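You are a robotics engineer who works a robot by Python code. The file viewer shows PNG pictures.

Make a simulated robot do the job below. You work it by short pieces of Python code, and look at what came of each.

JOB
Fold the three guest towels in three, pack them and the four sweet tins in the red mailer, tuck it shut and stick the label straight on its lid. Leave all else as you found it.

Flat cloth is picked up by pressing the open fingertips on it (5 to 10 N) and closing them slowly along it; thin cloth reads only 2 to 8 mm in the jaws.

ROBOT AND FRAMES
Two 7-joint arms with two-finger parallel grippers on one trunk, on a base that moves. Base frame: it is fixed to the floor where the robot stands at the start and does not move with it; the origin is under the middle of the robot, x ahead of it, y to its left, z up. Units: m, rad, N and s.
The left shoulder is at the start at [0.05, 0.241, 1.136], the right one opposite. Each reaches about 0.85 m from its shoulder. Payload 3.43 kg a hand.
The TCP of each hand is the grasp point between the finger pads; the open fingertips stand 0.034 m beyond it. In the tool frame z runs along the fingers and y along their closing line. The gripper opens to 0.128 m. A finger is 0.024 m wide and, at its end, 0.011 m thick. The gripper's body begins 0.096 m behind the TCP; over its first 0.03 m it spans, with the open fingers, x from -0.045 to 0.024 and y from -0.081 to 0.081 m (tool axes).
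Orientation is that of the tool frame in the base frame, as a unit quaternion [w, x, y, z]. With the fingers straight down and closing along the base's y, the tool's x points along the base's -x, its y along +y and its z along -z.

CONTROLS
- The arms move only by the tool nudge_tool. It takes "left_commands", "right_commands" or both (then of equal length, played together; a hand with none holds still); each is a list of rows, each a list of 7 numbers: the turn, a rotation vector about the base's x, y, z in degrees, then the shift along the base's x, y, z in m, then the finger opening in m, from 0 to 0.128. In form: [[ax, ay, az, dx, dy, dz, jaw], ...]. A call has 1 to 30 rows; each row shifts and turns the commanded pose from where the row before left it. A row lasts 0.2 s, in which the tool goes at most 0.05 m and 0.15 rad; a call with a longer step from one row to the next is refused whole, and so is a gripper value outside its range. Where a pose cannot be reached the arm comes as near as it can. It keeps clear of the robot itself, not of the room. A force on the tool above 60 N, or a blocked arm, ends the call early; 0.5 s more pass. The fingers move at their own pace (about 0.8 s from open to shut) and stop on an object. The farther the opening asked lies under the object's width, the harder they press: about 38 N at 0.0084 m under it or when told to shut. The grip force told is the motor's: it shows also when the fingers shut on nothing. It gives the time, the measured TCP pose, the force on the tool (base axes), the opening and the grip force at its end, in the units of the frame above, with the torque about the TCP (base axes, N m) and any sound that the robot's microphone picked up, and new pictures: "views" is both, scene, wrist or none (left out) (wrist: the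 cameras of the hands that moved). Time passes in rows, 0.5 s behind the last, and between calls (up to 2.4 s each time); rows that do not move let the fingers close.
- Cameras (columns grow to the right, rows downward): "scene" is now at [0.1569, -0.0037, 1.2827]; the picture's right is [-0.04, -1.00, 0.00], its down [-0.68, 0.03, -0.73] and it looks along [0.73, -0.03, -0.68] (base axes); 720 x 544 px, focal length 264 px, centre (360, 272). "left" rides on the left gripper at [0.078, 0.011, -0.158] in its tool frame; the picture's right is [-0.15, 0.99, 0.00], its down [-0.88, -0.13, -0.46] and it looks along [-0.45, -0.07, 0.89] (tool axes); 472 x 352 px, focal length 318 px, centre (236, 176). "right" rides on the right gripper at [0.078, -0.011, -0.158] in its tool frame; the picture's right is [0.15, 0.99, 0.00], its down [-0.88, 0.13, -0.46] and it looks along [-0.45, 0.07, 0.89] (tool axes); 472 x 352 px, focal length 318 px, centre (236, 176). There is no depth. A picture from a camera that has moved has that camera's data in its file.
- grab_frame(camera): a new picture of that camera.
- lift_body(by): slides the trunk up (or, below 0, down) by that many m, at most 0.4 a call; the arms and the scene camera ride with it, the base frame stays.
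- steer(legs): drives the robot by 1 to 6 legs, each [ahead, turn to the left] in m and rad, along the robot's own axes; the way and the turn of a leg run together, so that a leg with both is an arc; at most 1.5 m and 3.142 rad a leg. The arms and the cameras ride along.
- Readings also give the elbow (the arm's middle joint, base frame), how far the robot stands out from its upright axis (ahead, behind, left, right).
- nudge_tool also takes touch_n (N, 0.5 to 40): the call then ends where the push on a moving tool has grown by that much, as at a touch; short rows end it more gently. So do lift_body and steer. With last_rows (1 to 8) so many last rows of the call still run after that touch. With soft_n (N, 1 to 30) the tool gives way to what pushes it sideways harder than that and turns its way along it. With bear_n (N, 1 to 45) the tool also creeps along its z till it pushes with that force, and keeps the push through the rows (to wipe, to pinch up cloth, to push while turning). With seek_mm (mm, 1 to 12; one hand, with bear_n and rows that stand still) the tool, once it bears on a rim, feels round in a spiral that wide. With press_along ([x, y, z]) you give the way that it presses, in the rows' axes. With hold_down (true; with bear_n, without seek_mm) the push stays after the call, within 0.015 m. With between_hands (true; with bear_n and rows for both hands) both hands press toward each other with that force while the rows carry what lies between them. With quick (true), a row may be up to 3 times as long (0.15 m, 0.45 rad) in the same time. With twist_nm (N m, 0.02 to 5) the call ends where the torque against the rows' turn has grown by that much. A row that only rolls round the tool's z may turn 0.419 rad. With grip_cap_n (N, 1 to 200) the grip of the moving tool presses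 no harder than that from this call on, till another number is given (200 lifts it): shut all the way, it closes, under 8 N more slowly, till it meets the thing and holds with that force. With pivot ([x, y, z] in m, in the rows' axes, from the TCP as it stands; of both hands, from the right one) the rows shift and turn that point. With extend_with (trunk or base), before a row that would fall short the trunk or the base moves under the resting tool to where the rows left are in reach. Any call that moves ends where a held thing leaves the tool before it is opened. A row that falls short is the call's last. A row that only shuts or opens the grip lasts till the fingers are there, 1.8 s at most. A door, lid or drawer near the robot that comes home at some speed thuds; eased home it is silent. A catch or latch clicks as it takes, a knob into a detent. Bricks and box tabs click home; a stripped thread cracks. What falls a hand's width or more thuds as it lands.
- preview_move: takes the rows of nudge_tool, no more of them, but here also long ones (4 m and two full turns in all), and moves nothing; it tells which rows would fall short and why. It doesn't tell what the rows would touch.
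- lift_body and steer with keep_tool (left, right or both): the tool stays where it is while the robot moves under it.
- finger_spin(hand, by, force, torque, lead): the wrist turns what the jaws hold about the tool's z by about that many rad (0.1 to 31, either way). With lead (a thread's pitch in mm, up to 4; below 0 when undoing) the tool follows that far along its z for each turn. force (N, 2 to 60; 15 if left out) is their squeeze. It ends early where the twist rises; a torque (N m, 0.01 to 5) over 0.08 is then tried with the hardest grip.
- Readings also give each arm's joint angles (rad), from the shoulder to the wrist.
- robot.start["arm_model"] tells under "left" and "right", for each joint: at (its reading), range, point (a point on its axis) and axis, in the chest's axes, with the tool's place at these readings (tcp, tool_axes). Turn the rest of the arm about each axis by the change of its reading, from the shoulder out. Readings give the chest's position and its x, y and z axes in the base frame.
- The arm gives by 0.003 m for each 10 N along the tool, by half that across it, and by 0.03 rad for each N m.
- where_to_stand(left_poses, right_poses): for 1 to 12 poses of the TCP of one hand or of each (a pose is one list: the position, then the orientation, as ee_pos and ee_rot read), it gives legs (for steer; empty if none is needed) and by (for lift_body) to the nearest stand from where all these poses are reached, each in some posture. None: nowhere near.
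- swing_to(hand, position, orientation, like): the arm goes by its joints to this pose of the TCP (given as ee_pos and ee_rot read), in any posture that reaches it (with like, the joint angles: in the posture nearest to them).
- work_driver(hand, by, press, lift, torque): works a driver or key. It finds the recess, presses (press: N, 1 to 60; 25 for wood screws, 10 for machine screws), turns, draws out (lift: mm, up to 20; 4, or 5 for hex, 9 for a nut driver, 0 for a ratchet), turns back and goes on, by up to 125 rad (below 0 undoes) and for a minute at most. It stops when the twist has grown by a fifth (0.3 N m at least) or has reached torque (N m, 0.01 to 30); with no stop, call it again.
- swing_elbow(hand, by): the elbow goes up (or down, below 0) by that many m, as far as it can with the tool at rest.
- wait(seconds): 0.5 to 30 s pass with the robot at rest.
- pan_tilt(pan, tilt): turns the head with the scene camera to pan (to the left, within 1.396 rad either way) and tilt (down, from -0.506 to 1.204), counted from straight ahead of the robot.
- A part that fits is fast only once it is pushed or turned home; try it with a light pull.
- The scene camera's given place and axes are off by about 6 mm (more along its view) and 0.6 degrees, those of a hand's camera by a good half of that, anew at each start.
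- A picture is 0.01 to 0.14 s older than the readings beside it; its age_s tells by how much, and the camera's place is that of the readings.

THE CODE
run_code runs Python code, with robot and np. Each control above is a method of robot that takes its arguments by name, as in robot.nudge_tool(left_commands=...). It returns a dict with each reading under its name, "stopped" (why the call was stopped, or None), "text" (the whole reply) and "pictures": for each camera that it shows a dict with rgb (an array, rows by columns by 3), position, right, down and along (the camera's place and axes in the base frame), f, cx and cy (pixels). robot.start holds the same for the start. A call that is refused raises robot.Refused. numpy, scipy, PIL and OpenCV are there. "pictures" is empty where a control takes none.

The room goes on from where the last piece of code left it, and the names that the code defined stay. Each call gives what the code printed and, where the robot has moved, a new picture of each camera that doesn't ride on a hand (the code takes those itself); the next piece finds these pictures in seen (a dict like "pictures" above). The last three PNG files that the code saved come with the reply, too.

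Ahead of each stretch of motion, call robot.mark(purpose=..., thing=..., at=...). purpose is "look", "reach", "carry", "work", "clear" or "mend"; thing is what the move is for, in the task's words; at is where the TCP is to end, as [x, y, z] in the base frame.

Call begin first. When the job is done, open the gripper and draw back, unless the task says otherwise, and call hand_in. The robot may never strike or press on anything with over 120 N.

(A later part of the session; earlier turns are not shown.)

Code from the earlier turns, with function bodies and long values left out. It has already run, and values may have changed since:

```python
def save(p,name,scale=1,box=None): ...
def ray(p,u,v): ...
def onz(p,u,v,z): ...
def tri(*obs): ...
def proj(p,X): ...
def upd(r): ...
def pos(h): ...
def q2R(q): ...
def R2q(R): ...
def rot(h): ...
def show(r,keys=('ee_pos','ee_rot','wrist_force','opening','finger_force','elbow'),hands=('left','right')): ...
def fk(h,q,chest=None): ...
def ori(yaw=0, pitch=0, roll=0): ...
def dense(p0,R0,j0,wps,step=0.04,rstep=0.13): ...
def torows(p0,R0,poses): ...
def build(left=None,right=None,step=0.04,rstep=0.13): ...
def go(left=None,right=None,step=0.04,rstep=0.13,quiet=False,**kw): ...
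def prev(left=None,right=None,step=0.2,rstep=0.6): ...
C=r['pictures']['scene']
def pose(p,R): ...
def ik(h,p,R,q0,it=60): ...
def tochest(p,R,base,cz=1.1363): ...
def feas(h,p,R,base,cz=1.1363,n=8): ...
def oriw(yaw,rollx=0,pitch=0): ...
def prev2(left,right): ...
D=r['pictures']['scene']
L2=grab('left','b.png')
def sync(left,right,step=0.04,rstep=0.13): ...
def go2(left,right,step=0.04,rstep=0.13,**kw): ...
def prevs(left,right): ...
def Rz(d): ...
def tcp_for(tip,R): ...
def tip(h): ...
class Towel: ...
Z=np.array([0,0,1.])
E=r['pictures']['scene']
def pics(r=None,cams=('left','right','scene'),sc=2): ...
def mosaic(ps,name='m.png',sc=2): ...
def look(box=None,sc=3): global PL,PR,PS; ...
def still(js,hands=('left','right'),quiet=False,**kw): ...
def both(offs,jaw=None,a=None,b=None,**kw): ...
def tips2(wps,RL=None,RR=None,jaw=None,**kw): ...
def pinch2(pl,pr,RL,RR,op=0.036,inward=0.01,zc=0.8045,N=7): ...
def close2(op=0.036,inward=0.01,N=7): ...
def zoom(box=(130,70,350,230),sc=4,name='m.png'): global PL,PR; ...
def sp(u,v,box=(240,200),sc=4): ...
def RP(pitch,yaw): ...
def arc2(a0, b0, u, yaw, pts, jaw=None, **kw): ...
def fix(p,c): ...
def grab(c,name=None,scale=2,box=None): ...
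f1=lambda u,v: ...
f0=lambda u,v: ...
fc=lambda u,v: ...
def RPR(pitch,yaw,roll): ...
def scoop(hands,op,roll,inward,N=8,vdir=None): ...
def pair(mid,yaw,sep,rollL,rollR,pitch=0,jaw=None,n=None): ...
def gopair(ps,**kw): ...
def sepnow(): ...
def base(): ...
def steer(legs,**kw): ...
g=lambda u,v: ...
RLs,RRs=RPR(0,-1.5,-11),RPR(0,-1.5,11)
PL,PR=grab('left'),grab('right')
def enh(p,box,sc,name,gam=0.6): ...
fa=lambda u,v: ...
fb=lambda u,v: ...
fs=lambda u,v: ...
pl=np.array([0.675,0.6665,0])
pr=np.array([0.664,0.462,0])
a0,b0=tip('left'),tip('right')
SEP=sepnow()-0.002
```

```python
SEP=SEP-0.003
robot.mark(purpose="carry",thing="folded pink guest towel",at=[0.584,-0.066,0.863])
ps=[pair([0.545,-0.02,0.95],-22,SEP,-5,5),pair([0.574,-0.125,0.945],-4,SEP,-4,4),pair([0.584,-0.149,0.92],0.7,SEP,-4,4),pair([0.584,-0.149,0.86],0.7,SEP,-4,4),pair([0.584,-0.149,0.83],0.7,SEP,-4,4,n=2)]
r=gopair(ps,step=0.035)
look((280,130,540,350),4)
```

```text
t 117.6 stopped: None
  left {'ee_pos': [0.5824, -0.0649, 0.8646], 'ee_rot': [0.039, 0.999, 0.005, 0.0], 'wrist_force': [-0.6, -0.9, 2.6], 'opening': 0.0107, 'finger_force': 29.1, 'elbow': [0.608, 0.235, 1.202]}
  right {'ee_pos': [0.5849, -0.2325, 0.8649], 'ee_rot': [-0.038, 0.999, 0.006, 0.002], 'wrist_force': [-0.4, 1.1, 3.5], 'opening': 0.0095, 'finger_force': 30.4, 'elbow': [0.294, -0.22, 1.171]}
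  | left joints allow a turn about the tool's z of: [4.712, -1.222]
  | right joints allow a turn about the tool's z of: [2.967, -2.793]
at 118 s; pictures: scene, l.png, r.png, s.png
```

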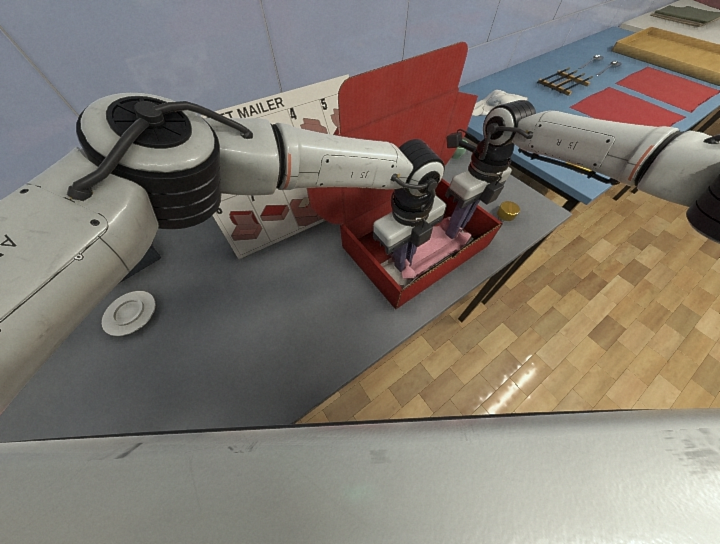

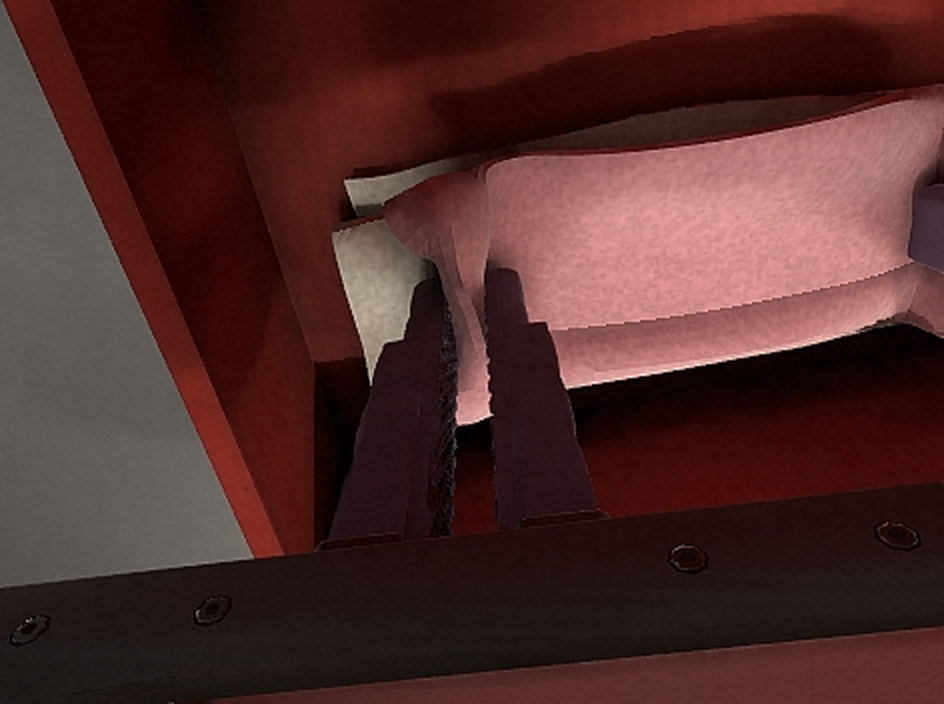

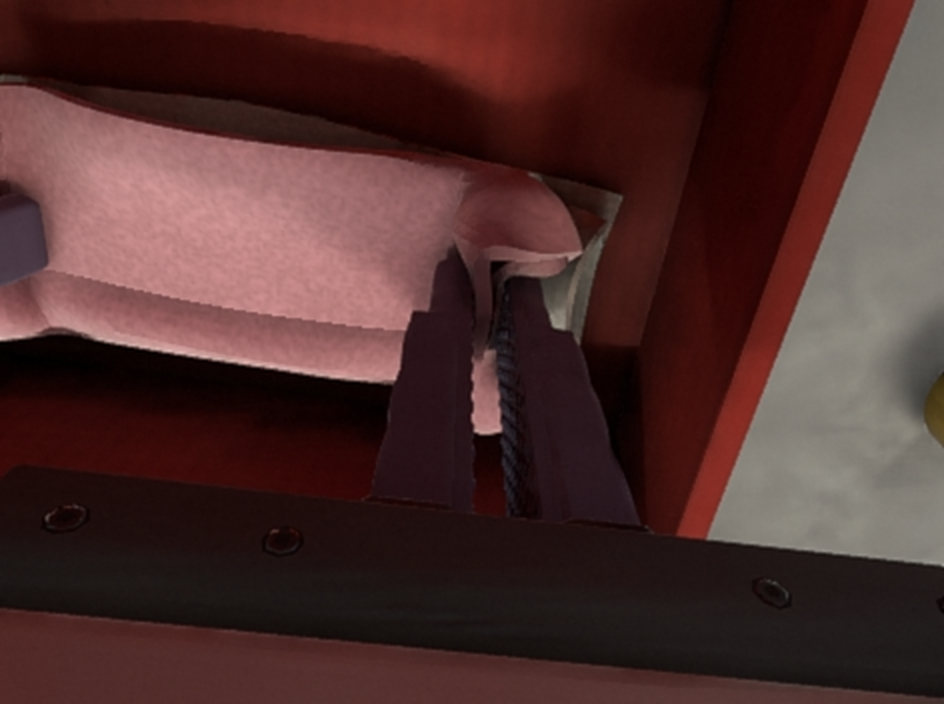

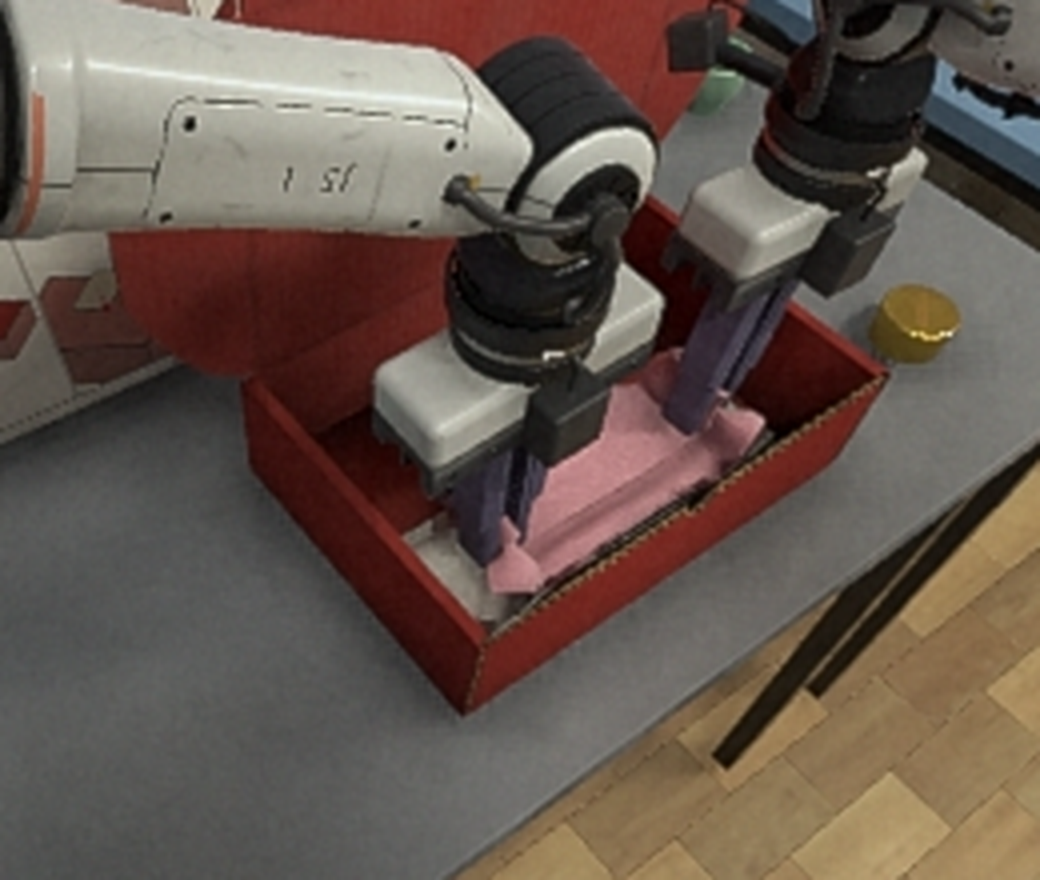

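```python
robot.mark(purpose="clear",thing="folded pink guest towel",at=[0.578,-0.06,0.97])
r=still([0.034],quiet=True)
r=gopair([pair([0.584,-0.149,0.855],0.7,SEP+0.004,-4,4,n=2),pair([0.578,-0.149,0.935],0.7,SEP+0.015,-3,3)],step=0.04)
look((280,130,540,350),4)
```

```text
t 119.8 stopped: None
  left {'ee_pos': [0.577, -0.0591, 0.9694], 'ee_rot': [0.027, 1.0, 0.007, 0.002], 'wrist_force': [-0.5, 0.1, -1.0], 'opening': 0.0337, 'finger_force': 0.1, 'elbow': [0.614, 0.246, 1.264]}
  right {'ee_pos': [0.5791, -0.2398, 0.9689], 'ee_rot': [-0.028, 1.0, 0.007, 0.001], 'wrist_force': [-0.1, 0.3, -0.2], 'opening': 0.0337, 'finger_force': 0.1, 'elbow': [0.279, -0.231, 1.218]}
  | left joints allow a turn about the tool's z of: [4.712, -1.222]
  | right joints allow a turn about the tool's z of: [2.967, -2.967]
at 120 s; pictures: scene, l.png, r.png, s.png
```

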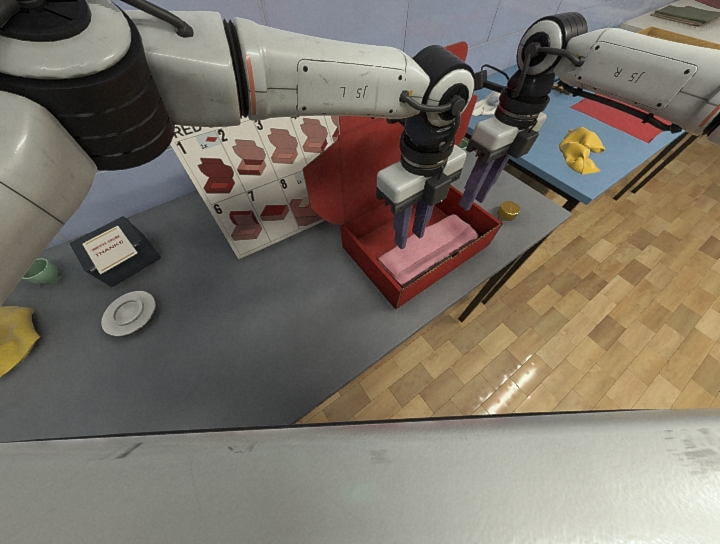

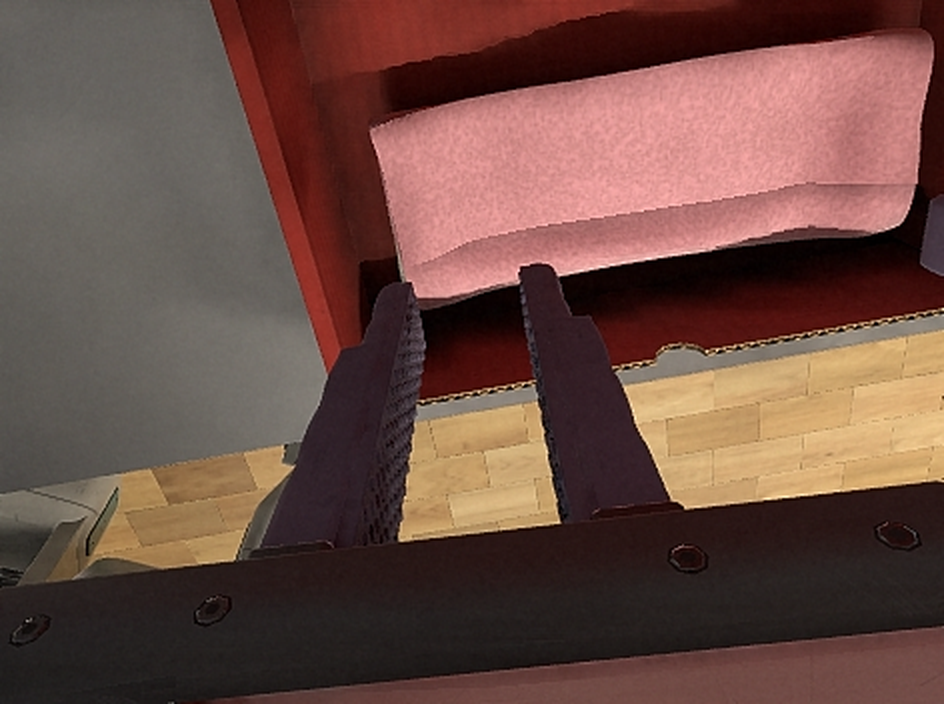

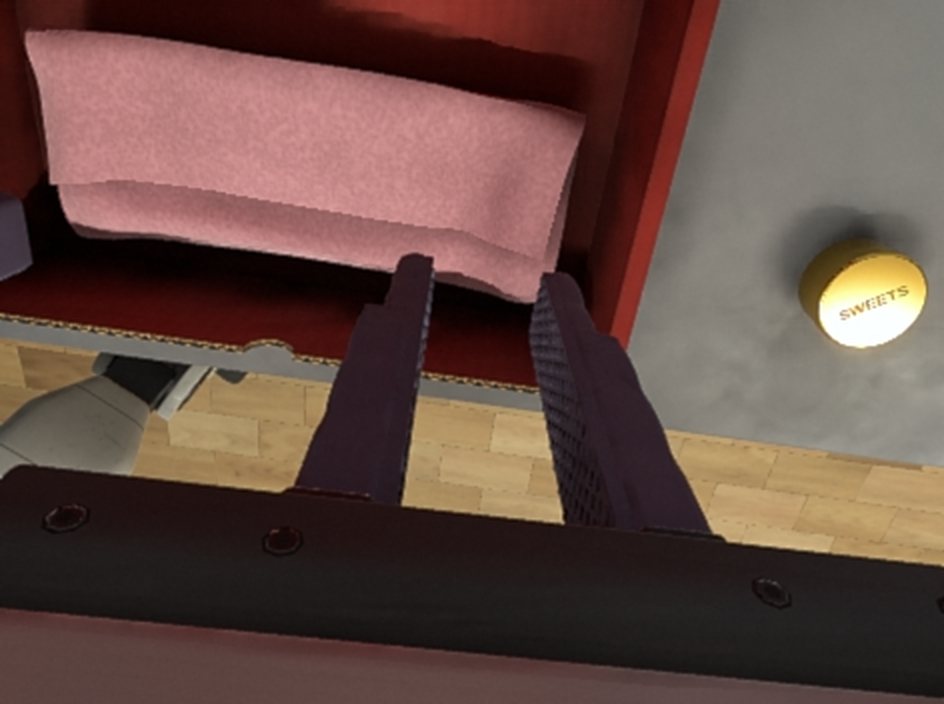

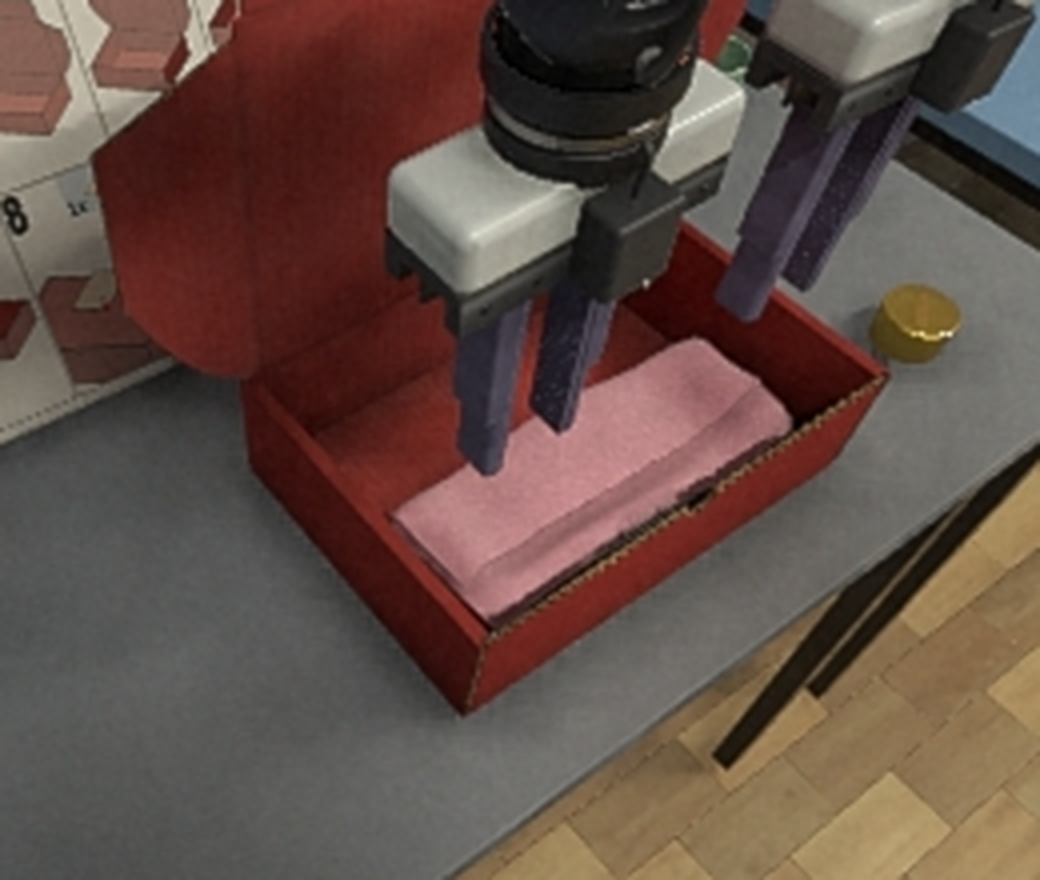

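```python
print('pink in box',tri((PL,185,65),(PR,13,16)),tri((PL,466,17),(PR,292,58)),tri((PL,456,108),(PR,267,150)))
enh(E,(115,150,215,230),10,'a.png',0.8)
enh(D,(275,240,355,305),12,'b.png',0.8)
enh(C,(252,203,316,248),14,'c.png',0.8)
```

```text
pink in box (array([ 0.623 , -0.0278,  0.8355]), [0.0005, 0.0005]) (array([ 0.629 , -0.2693,  0.8396]), [0.001, 0.001]) (array([ 0.5525, -0.2633,  0.8565]), [0.0022, 0.0022])
at 120 s; pictures: a.png, b.png, c.png
```

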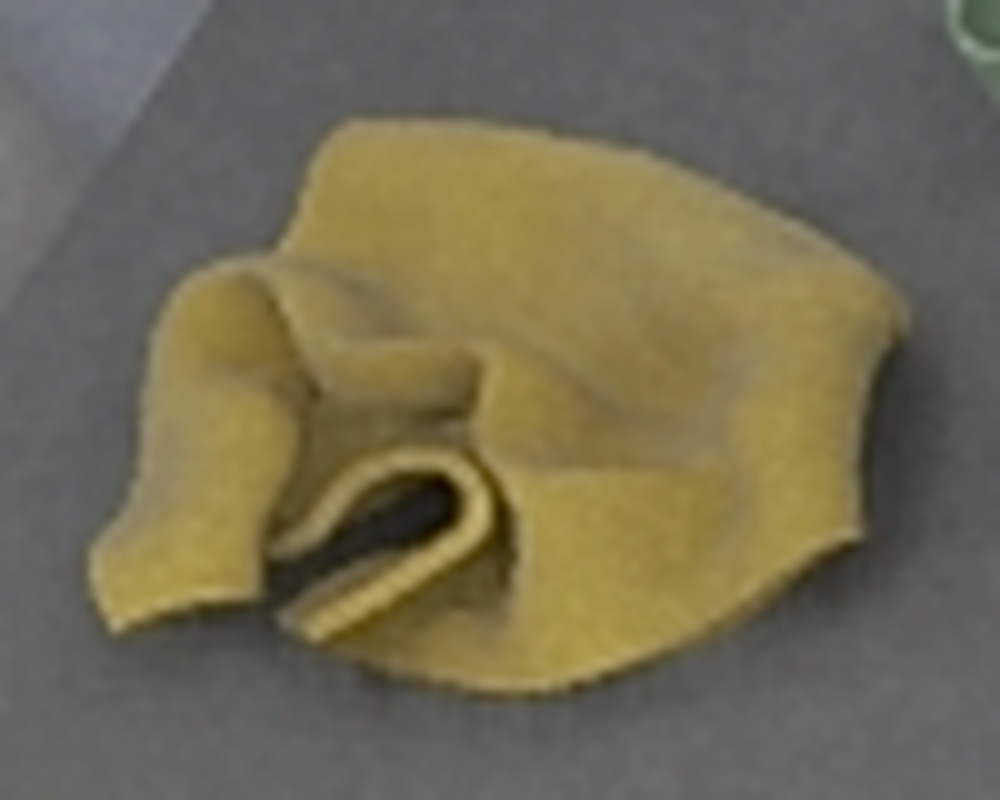

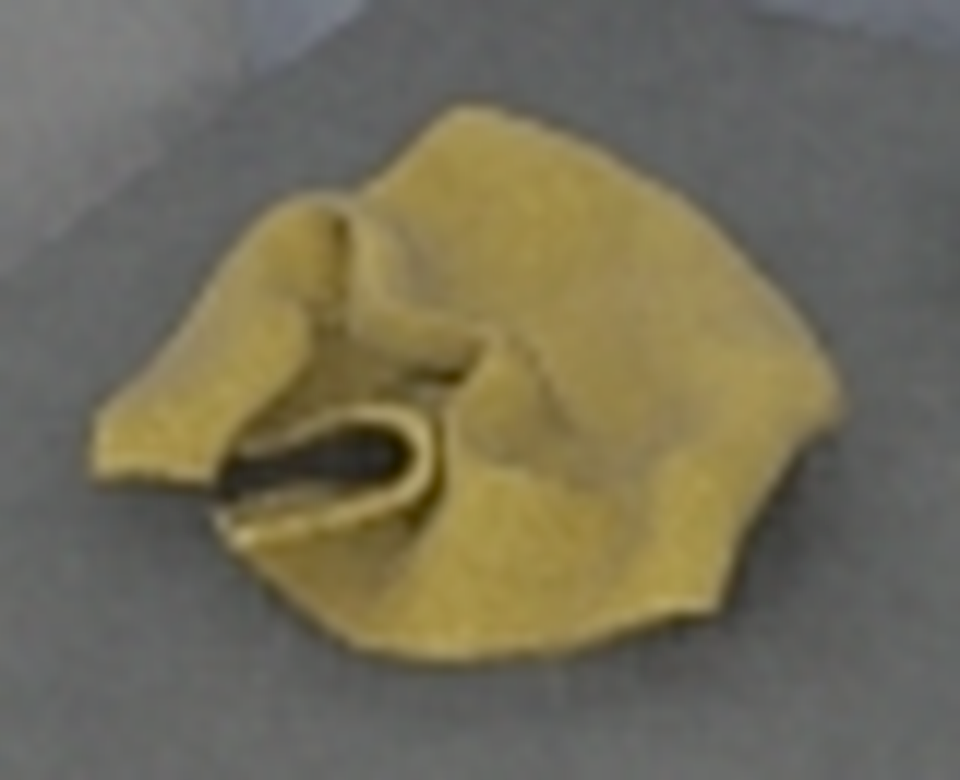

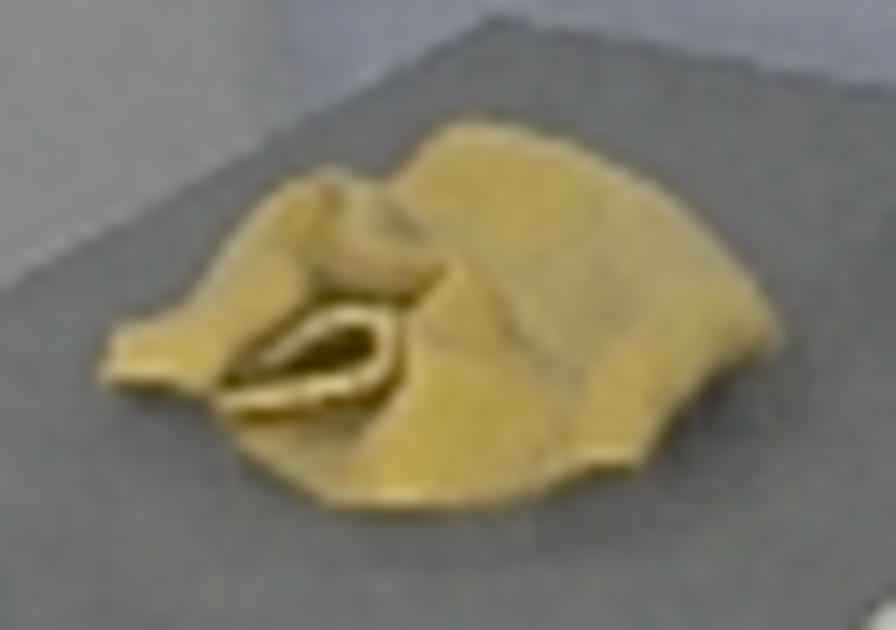

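```python
fe=lambda u,v:(115+u/10,150+v/10);fd=lambda u,v:(275+u/12,240+v/12);fc=lambda u,v:(252+u/14,203+v/14);fl2=lambda u,v:(270+u/6,110+v/6)
print('A',tri((E,*fe(113,632)),(D,*fd(92,478)),(C,*fc(100,380)),(L2,*fl2(628,142))))
print('B',tri((E,*fe(863,540)),(D,*fd(718,610)),(C,*fc(640,468)),(L2,*fl2(137,278))))
print('C?',tri((E,*fe(908,320)),(D,*fd(845,410)),(C,*fc(782,345)),(L2,*fl2(190,495))))
print('foldpt',tri((E,*fe(315,642)),(D,*fd(240,548)),(C,*fc(222,412))))
print('loop',tri((E,*fe(490,500)),(D,*fd(432,445)),(C,*fc(395,345))))
print('near',tri((E,*fe(510,695)),(D,*fd(400,658)),(C,*fc(350,508)),(L2,*fl2(330,125))))
print('A2',tri((E,*fe(260,597)),(D,*fd(215,483)),(C,*fc(210,393))))
print('back',tri((E,*fe(345,122)),(D,*fd(455,105)),(C,*fc(465,120))))
```

```text
A (array([0.8347, 0.814 , 0.8217]), [0.0021, 0.0014, 0.0017, 0.0003])
B (array([0.869 , 0.6551, 0.8137]), [0.0017, 0.0013, 0.0026, 0.0012])
C? (array([0.9598, 0.6724, 0.8076]), [0.0025, 0.0015, 0.003, 0.0006])
foldpt (array([0.8173, 0.752 , 0.8338]), [0.0017, 0.0018, 0.0018])
loop (array([0.8646, 0.7309, 0.8365]), [0.0052, 0.0036, 0.0025])
near (array([0.8237, 0.7203, 0.8091]), [0.004, 0.0031, 0.0027, 0.0017])
A2 (array([0.8517, 0.7911, 0.8157]), [0.0019, 0.0015, 0.0014])
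back (array([1.0193, 0.8328, 0.8268]), [0.0031, 0.0038, 0.0026])
at 120 s; pictures: none, as the robot has not moved
```

```python
Apt=np.array([0.845,0.808,0.803]);Bpt=np.array([0.873,0.668,0.803])
for t in (0,20,35):
    RA=RP(-t,25);RB=RP(-t,45)
    r=robot.where_to_stand(left_poses=[pose(tcp_for(Apt,RA),RA)],right_poses=[pose(tcp_for(Bpt,RB),RB)])
    print(t,r['text'].replace('\n',' '))
for bs in [(0.231,0.281,0.45),(0.28,0.31,0.45),(0.28,0.31,0.55),(0.27,0.40,0.35)]:
    for cz in (1.215,1.136):
        for t in (25,35,45):
            RA=RP(-t,25);RB=RP(-t,48)
            a=feas('left',tcp_for(Apt,RA),RA,bs,cz);b=feas('right',tcp_for(Bpt,RB),RB,bs,cz)
            print(bs,cz,t,None if a is None else (a[0],a[1][3]),None if b is None else (b[0],b[1][3]))
```

```text
0 legs: None by: None
20 legs: [[0.0, -1.107], [-0.3354, 0.0], [0.0, 1.63]] by: -0.2
35 legs: [[0.0, -1.107], [-0.3354, 0.0], [0.0, 1.63]] by: -0.3
(0.231, 0.281, 0.45) 1.215 25 None None
(0.231, 0.281, 0.45) 1.215 35 (np.float64(0.51), np.float64(0.32)) None
(0.231, 0.281, 0.45) 1.215 45 (np.float64(0.51), np.float64(0.72)) None
(0.231, 0.281, 0.45) 1.136 25 None None
(0.231, 0.281, 0.45) 1.136 35 (np.float64(0.68), np.float64(0.68)) None
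(0.231, 0.281, 0.45) 1.136 45 (np.float64(0.64), np.float64(0.95)) (np.float64(0.32), np.float64(0.67))
(0.28, 0.31, 0.45) 1.215 25 (np.float64(0.68), np.float64(0.7)) None
(0.28, 0.31, 0.45) 1.215 35 (np.float64(0.69), np.float64(0.99)) (np.float64(0.31), np.float64(0.71))
(0.28, 0.31, 0.45) 1.215 45 (np.float64(0.37), np.float64(1.15)) (np.float64(0.32), np.float64(0.93))
(0.28, 0.31, 0.45) 1.136 25 (np.float64(0.77), np.float64(0.88)) (np.float64(0.19), np.float64(0.49))
(0.28, 0.31, 0.45) 1.136 35 (np.float64(0.71), np.float64(1.15)) (np.float64(0.4), np.float64(0.91))
(0.28, 0.31, 0.45) 1.136 45 (np.float64(0.44), np.float64(1.32)) (np.float64(0.49), np.float64(1.12))
(0.28, 0.31, 0.55) 1.215 25 (np.float64(0.36), np.float64(0.25)) (np.float64(0.34), np.float64(0.6))
(0.28, 0.31, 0.55) 1.215 35 (np.float64(0.61), np.float64(0.79)) (np.float64(0.51), np.float64(0.93))
(0.28, 0.31, 0.55) 1.215 45 (np.float64(0.48), np.float64(0.99)) (np.float64(0.33), np.float64(1.1))
(0.28, 0.31, 0.55) 1.136 25 (np.float64(0.53), np.float64(0.62)) (np.float64(0.43), np.float64(0.8))
(0.28, 0.31, 0.55) 1.136 35 (np.float64(0.71), np.float64(0.98)) (np.float64(0.58), np.float64(1.09))
(0.28, 0.31, 0.55) 1.136 45 (np.float64(0.51), np.float64(1.18)) (np.float64(0.39), np.float64(1.27))
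(0.27, 0.4, 0.35) 1.215 25 (np.float64(0.77), np.float64(1.06)) (np.float64(0.35), np.float64(0.74))
(0.27, 0.4, 0.35) 1.215 35 (np.float64(0.5), np.float64(1.26)) (np.float64(0.51), np.float64(1.02))
(0.27, 0.4, 0.35) 1.215 45 (np.float64(0.19), np.float64(1.37)) (np.float64(0.39), np.float64(1.18))
(0.27, 0.4, 0.35) 1.136 25 (np.float64(0.74), np.float64(1.19)) (np.float64(0.43), np.float64(0.91))
(0.27, 0.4, 0.35) 1.136 35 (np.float64(0.62), np.float64(1.39)) (np.float64(0.56), np.float64(1.18))
(0.27, 0.4, 0.35) 1.136 45 (np.float64(0.32), np.float64(1.53)) (np.float64(0.53), np.float64(1.35))
at 120 s; pictures: scene
```

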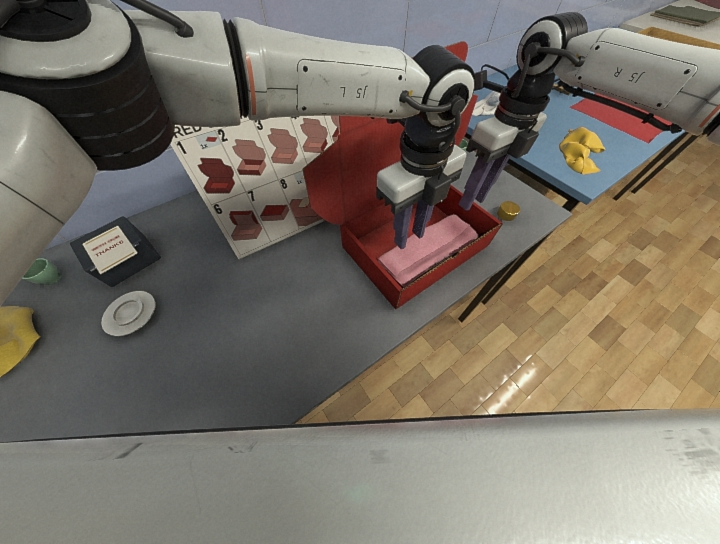

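```python
robot.mark(purpose="reach",thing="yellow guest towel",at=[0.81,0.79,0.88])
r=gopair([pair([0.535,-0.06,0.95],-18,0.2,0,0,jaw=0.05),pair([0.525,0.07,0.96],-34,0.205,0,0,pitch=-8,jaw=0.05)],step=0.045,quiet=True)
r=steer([[0,1.10],[0.056,0]])
YS=r['pictures']['scene']; save(YS,'s.png',2)
```

```text
t 127.2 stopped: stopped in leg 2: the robot was blocked (the scanner: something stands in the base's way); the commanded pose is now the measured one
  left {'ee_pos': [0.5267, 0.551, 0.9932], 'ee_rot': [-0.017, 0.966, 0.247, 0.068], 'wrist_force': [-0.6, 0.3, 0.0], 'opening': 0.0496, 'finger_force': 0.1, 'elbow': [0.337, 0.77, 1.324]}
  right {'ee_pos': [0.6257, 0.3719, 0.9935], 'ee_rot': [-0.017, 0.966, 0.251, 0.067], 'wrist_force': [-1.3, 0.6, -0.7], 'opening': 0.0498, 'finger_force': 0.0, 'elbow': [0.734, 0.089, 1.244]}
  | stops so far: 1
  | stopped in leg 2: the robot was blocked (the scanner: something stands in the base's way); the commanded pose is now the measured one
[0.2559, 0.301, 0.557]
at 127 s; pictures: scene, s.png
```

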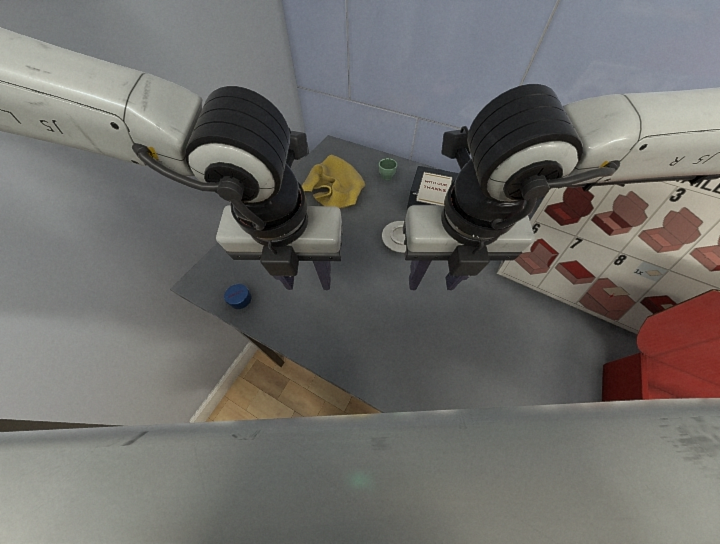

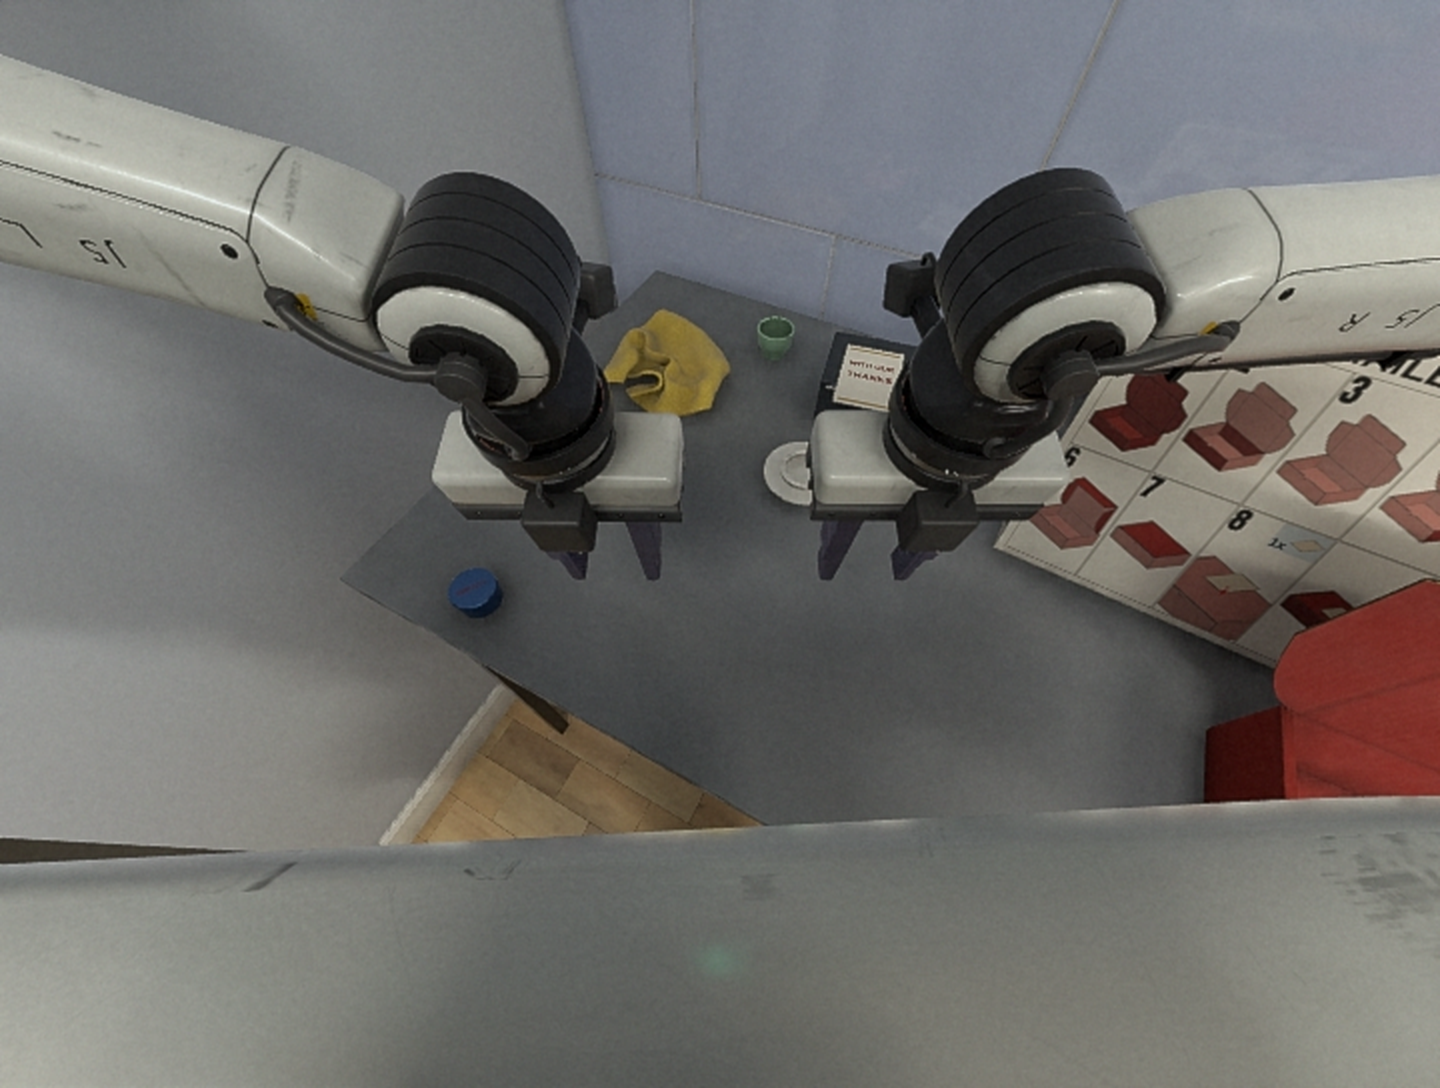

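```python
bs=base()
for cz in (1.215,1.136):
    for t in (30,35,40,45):
        RA=RP(-t,28);RB=RP(-t,48)
        a=feas('left',tcp_for(Apt,RA),RA,bs,cz);b=feas('right',tcp_for(Bpt,RB),RB,bs,cz)
        print(cz,t,a,b)
```

```text
1.215 30 None (np.float64(0.35), array([ 1.27, -0.05, -1.64,  0.56, -1.92,  0.81,  0.48]), array([ 0.34, -0.21,  1.12]))
1.215 35 (np.float64(0.42), array([ 1.22,  0.02, -1.46,  0.42, -2.11,  0.73,  0.51]), array([0.34, 0.23, 1.11])) (np.float64(0.45), array([ 1.2 ,  0.05, -1.53,  0.75, -2.2 ,  0.79,  0.63]), array([ 0.34, -0.24,  1.1 ]))
1.215 40 (np.float64(0.52), array([ 1.22,  0.12, -1.61,  0.63, -2.21,  0.66,  0.77]), array([0.34, 0.26, 1.11])) (np.float64(0.51), array([ 1.22,  0.11, -1.66,  0.87, -2.29,  0.7 ,  0.84]), array([ 0.34, -0.25,  1.11]))
1.215 45 (np.float64(0.57), array([ 1.28,  0.16, -1.87,  0.75, -2.29,  0.56,  1.1 ]), array([0.34, 0.27, 1.12])) (np.float64(0.41), array([ 1.24,  0.15, -1.77,  0.96, -2.45,  0.62,  1.08]), array([ 0.34, -0.27,  1.11]))
1.136 30 (np.float64(0.45), array([ 1.38,  0.04, -1.49,  0.47, -1.94,  0.95,  0.45]), array([0.36, 0.23, 1.08])) (np.float64(0.45), array([ 1.33,  0.05, -1.41,  0.79, -2.1 ,  1.03,  0.52]), array([ 0.35, -0.24,  1.06]))
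1.136 35 (np.float64(0.56), array([ 1.37,  0.16, -1.56,  0.72, -2.05,  0.89,  0.65]), array([0.35, 0.27, 1.07])) (np.float64(0.53), array([ 1.31,  0.13, -1.47,  0.94, -2.18,  0.96,  0.67]), array([ 0.35, -0.26,  1.06]))
1.136 40 (np.float64(0.63), array([ 1.4 ,  0.23, -1.71,  0.87, -2.11,  0.79,  0.86]), array([0.35, 0.29, 1.08])) (np.float64(0.59), array([ 1.39,  0.18, -1.7 ,  1.06, -2.18,  0.82,  0.88]), array([ 0.35, -0.28,  1.08]))
1.136 45 (np.float64(0.66), array([ 1.46,  0.26, -1.9 ,  0.98, -2.2 ,  0.69,  1.11]), array([0.35, 0.3 , 1.1 ])) (np.float64(0.45), array([ 1.29,  0.23, -1.58,  1.15, -2.42,  0.83,  0.95]), array([ 0.34, -0.29,  1.05]))
at 127 s; pictures: none, as the robot has not moved
```

```python
RA=RP(-38,28);RB=RP(-38,48)
ha=np.array([0.815,0.795,0.865]);hb=np.array([0.852,0.645,0.86])
wl=[(tcp_for(ha,RA),RA,0.05)];wr=[(tcp_for(hb,RB),RB,0.05)]
prevs(wl,wr)
r=go2(wl,wr,step=0.04)
look((240,110,440,280),5)
```

```text
every row is in reach
t 129.8 stopped: None
  left {'ee_pos': [0.7963, 0.785, 0.8919], 'ee_rot': [-0.078, 0.918, 0.226, 0.318], 'wrist_force': [-1.1, -0.2, -0.4], 'opening': 0.0496, 'finger_force': 0.0, 'elbow': [0.396, 0.745, 1.204]}
  right {'ee_pos': [0.8382, 0.6297, 0.8869], 'ee_rot': [-0.132, 0.864, 0.385, 0.296], 'wrist_force': [-0.3, -0.3, -1.8], 'opening': 0.0498, 'finger_force': 0.1, 'elbow': [0.709, 0.237, 1.162]}
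  | left joints allow a turn about the tool's z of: [4.189, -2.094]
  | right joints allow a turn about the tool's z of: [2.618, -4.189]
  | stops so far: 1
at 130 s; pictures: scene, l.png, r.png, s.png
```

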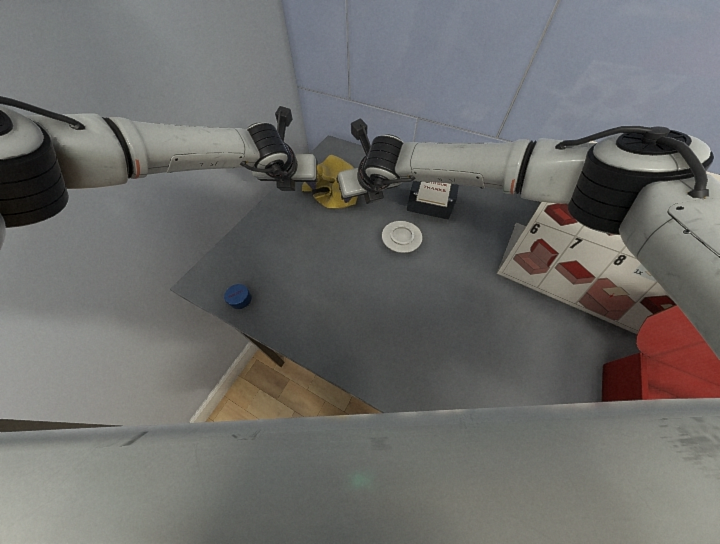

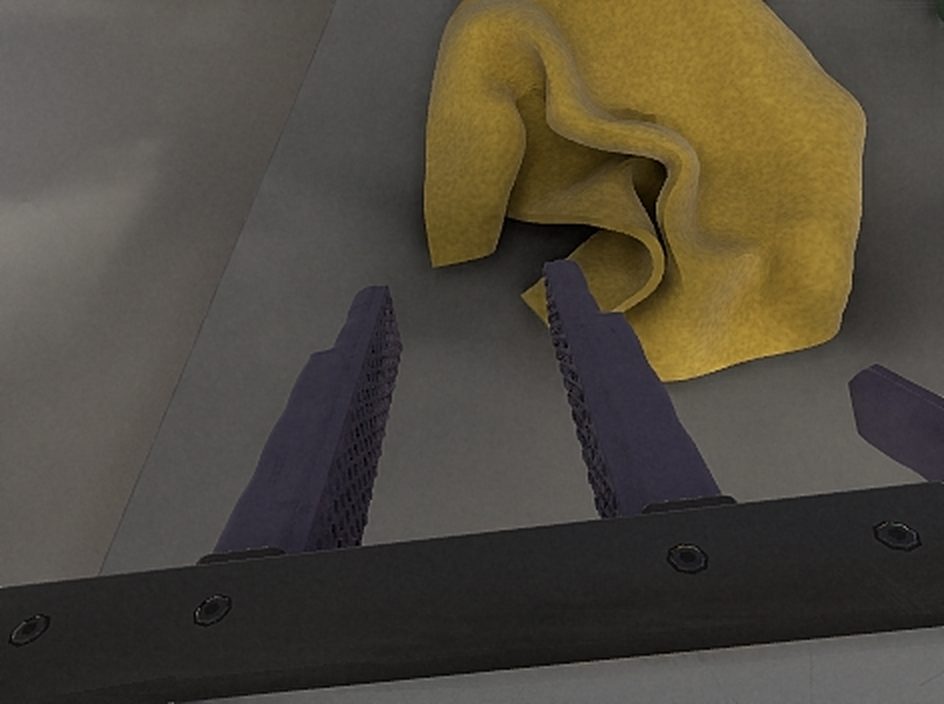

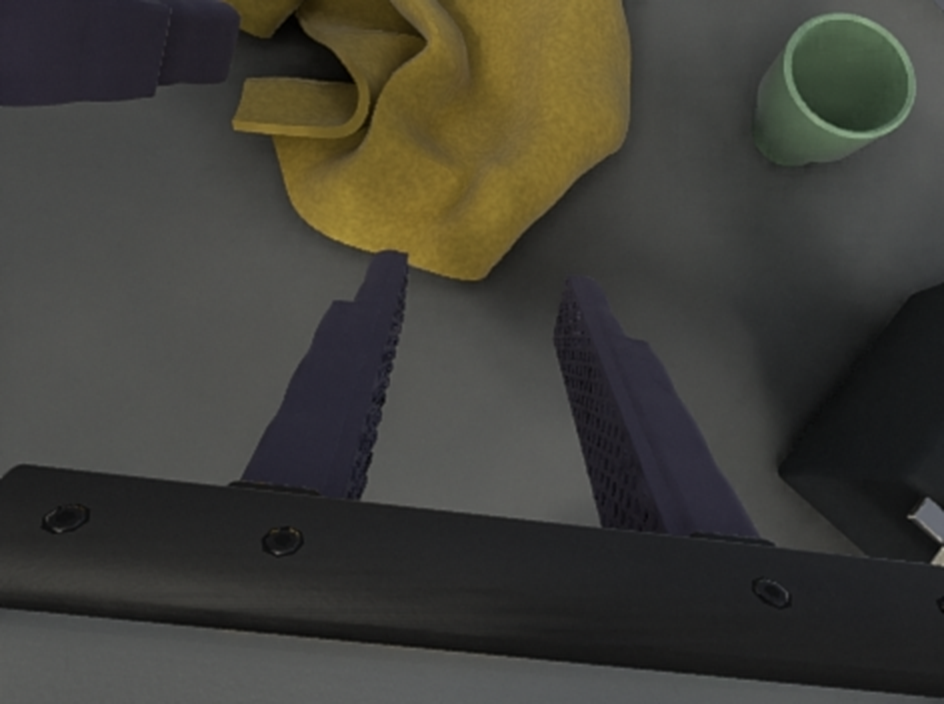

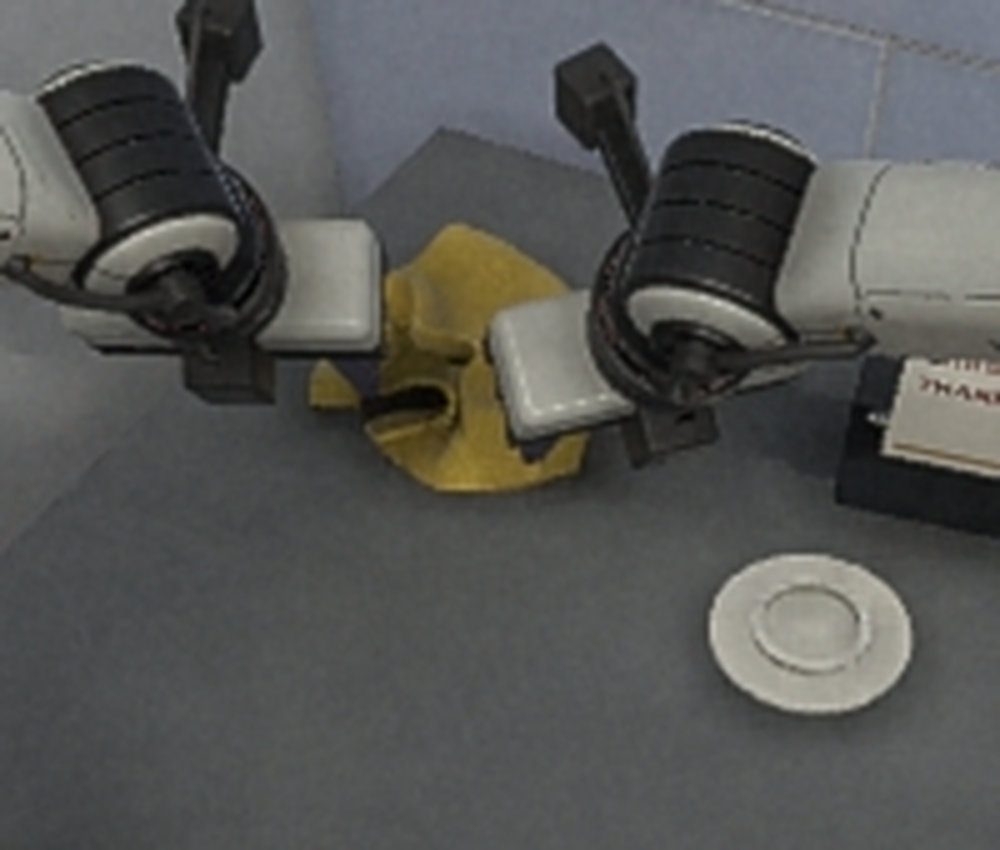

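```python
YL,YR=PL,PR
enh(YL,(195,0,445,200),5,'a.png',0.65);enh(YR,(100,0,330,150),6,'b.png',0.65)
```

```text
at 130 s; pictures: a.png, b.png
```

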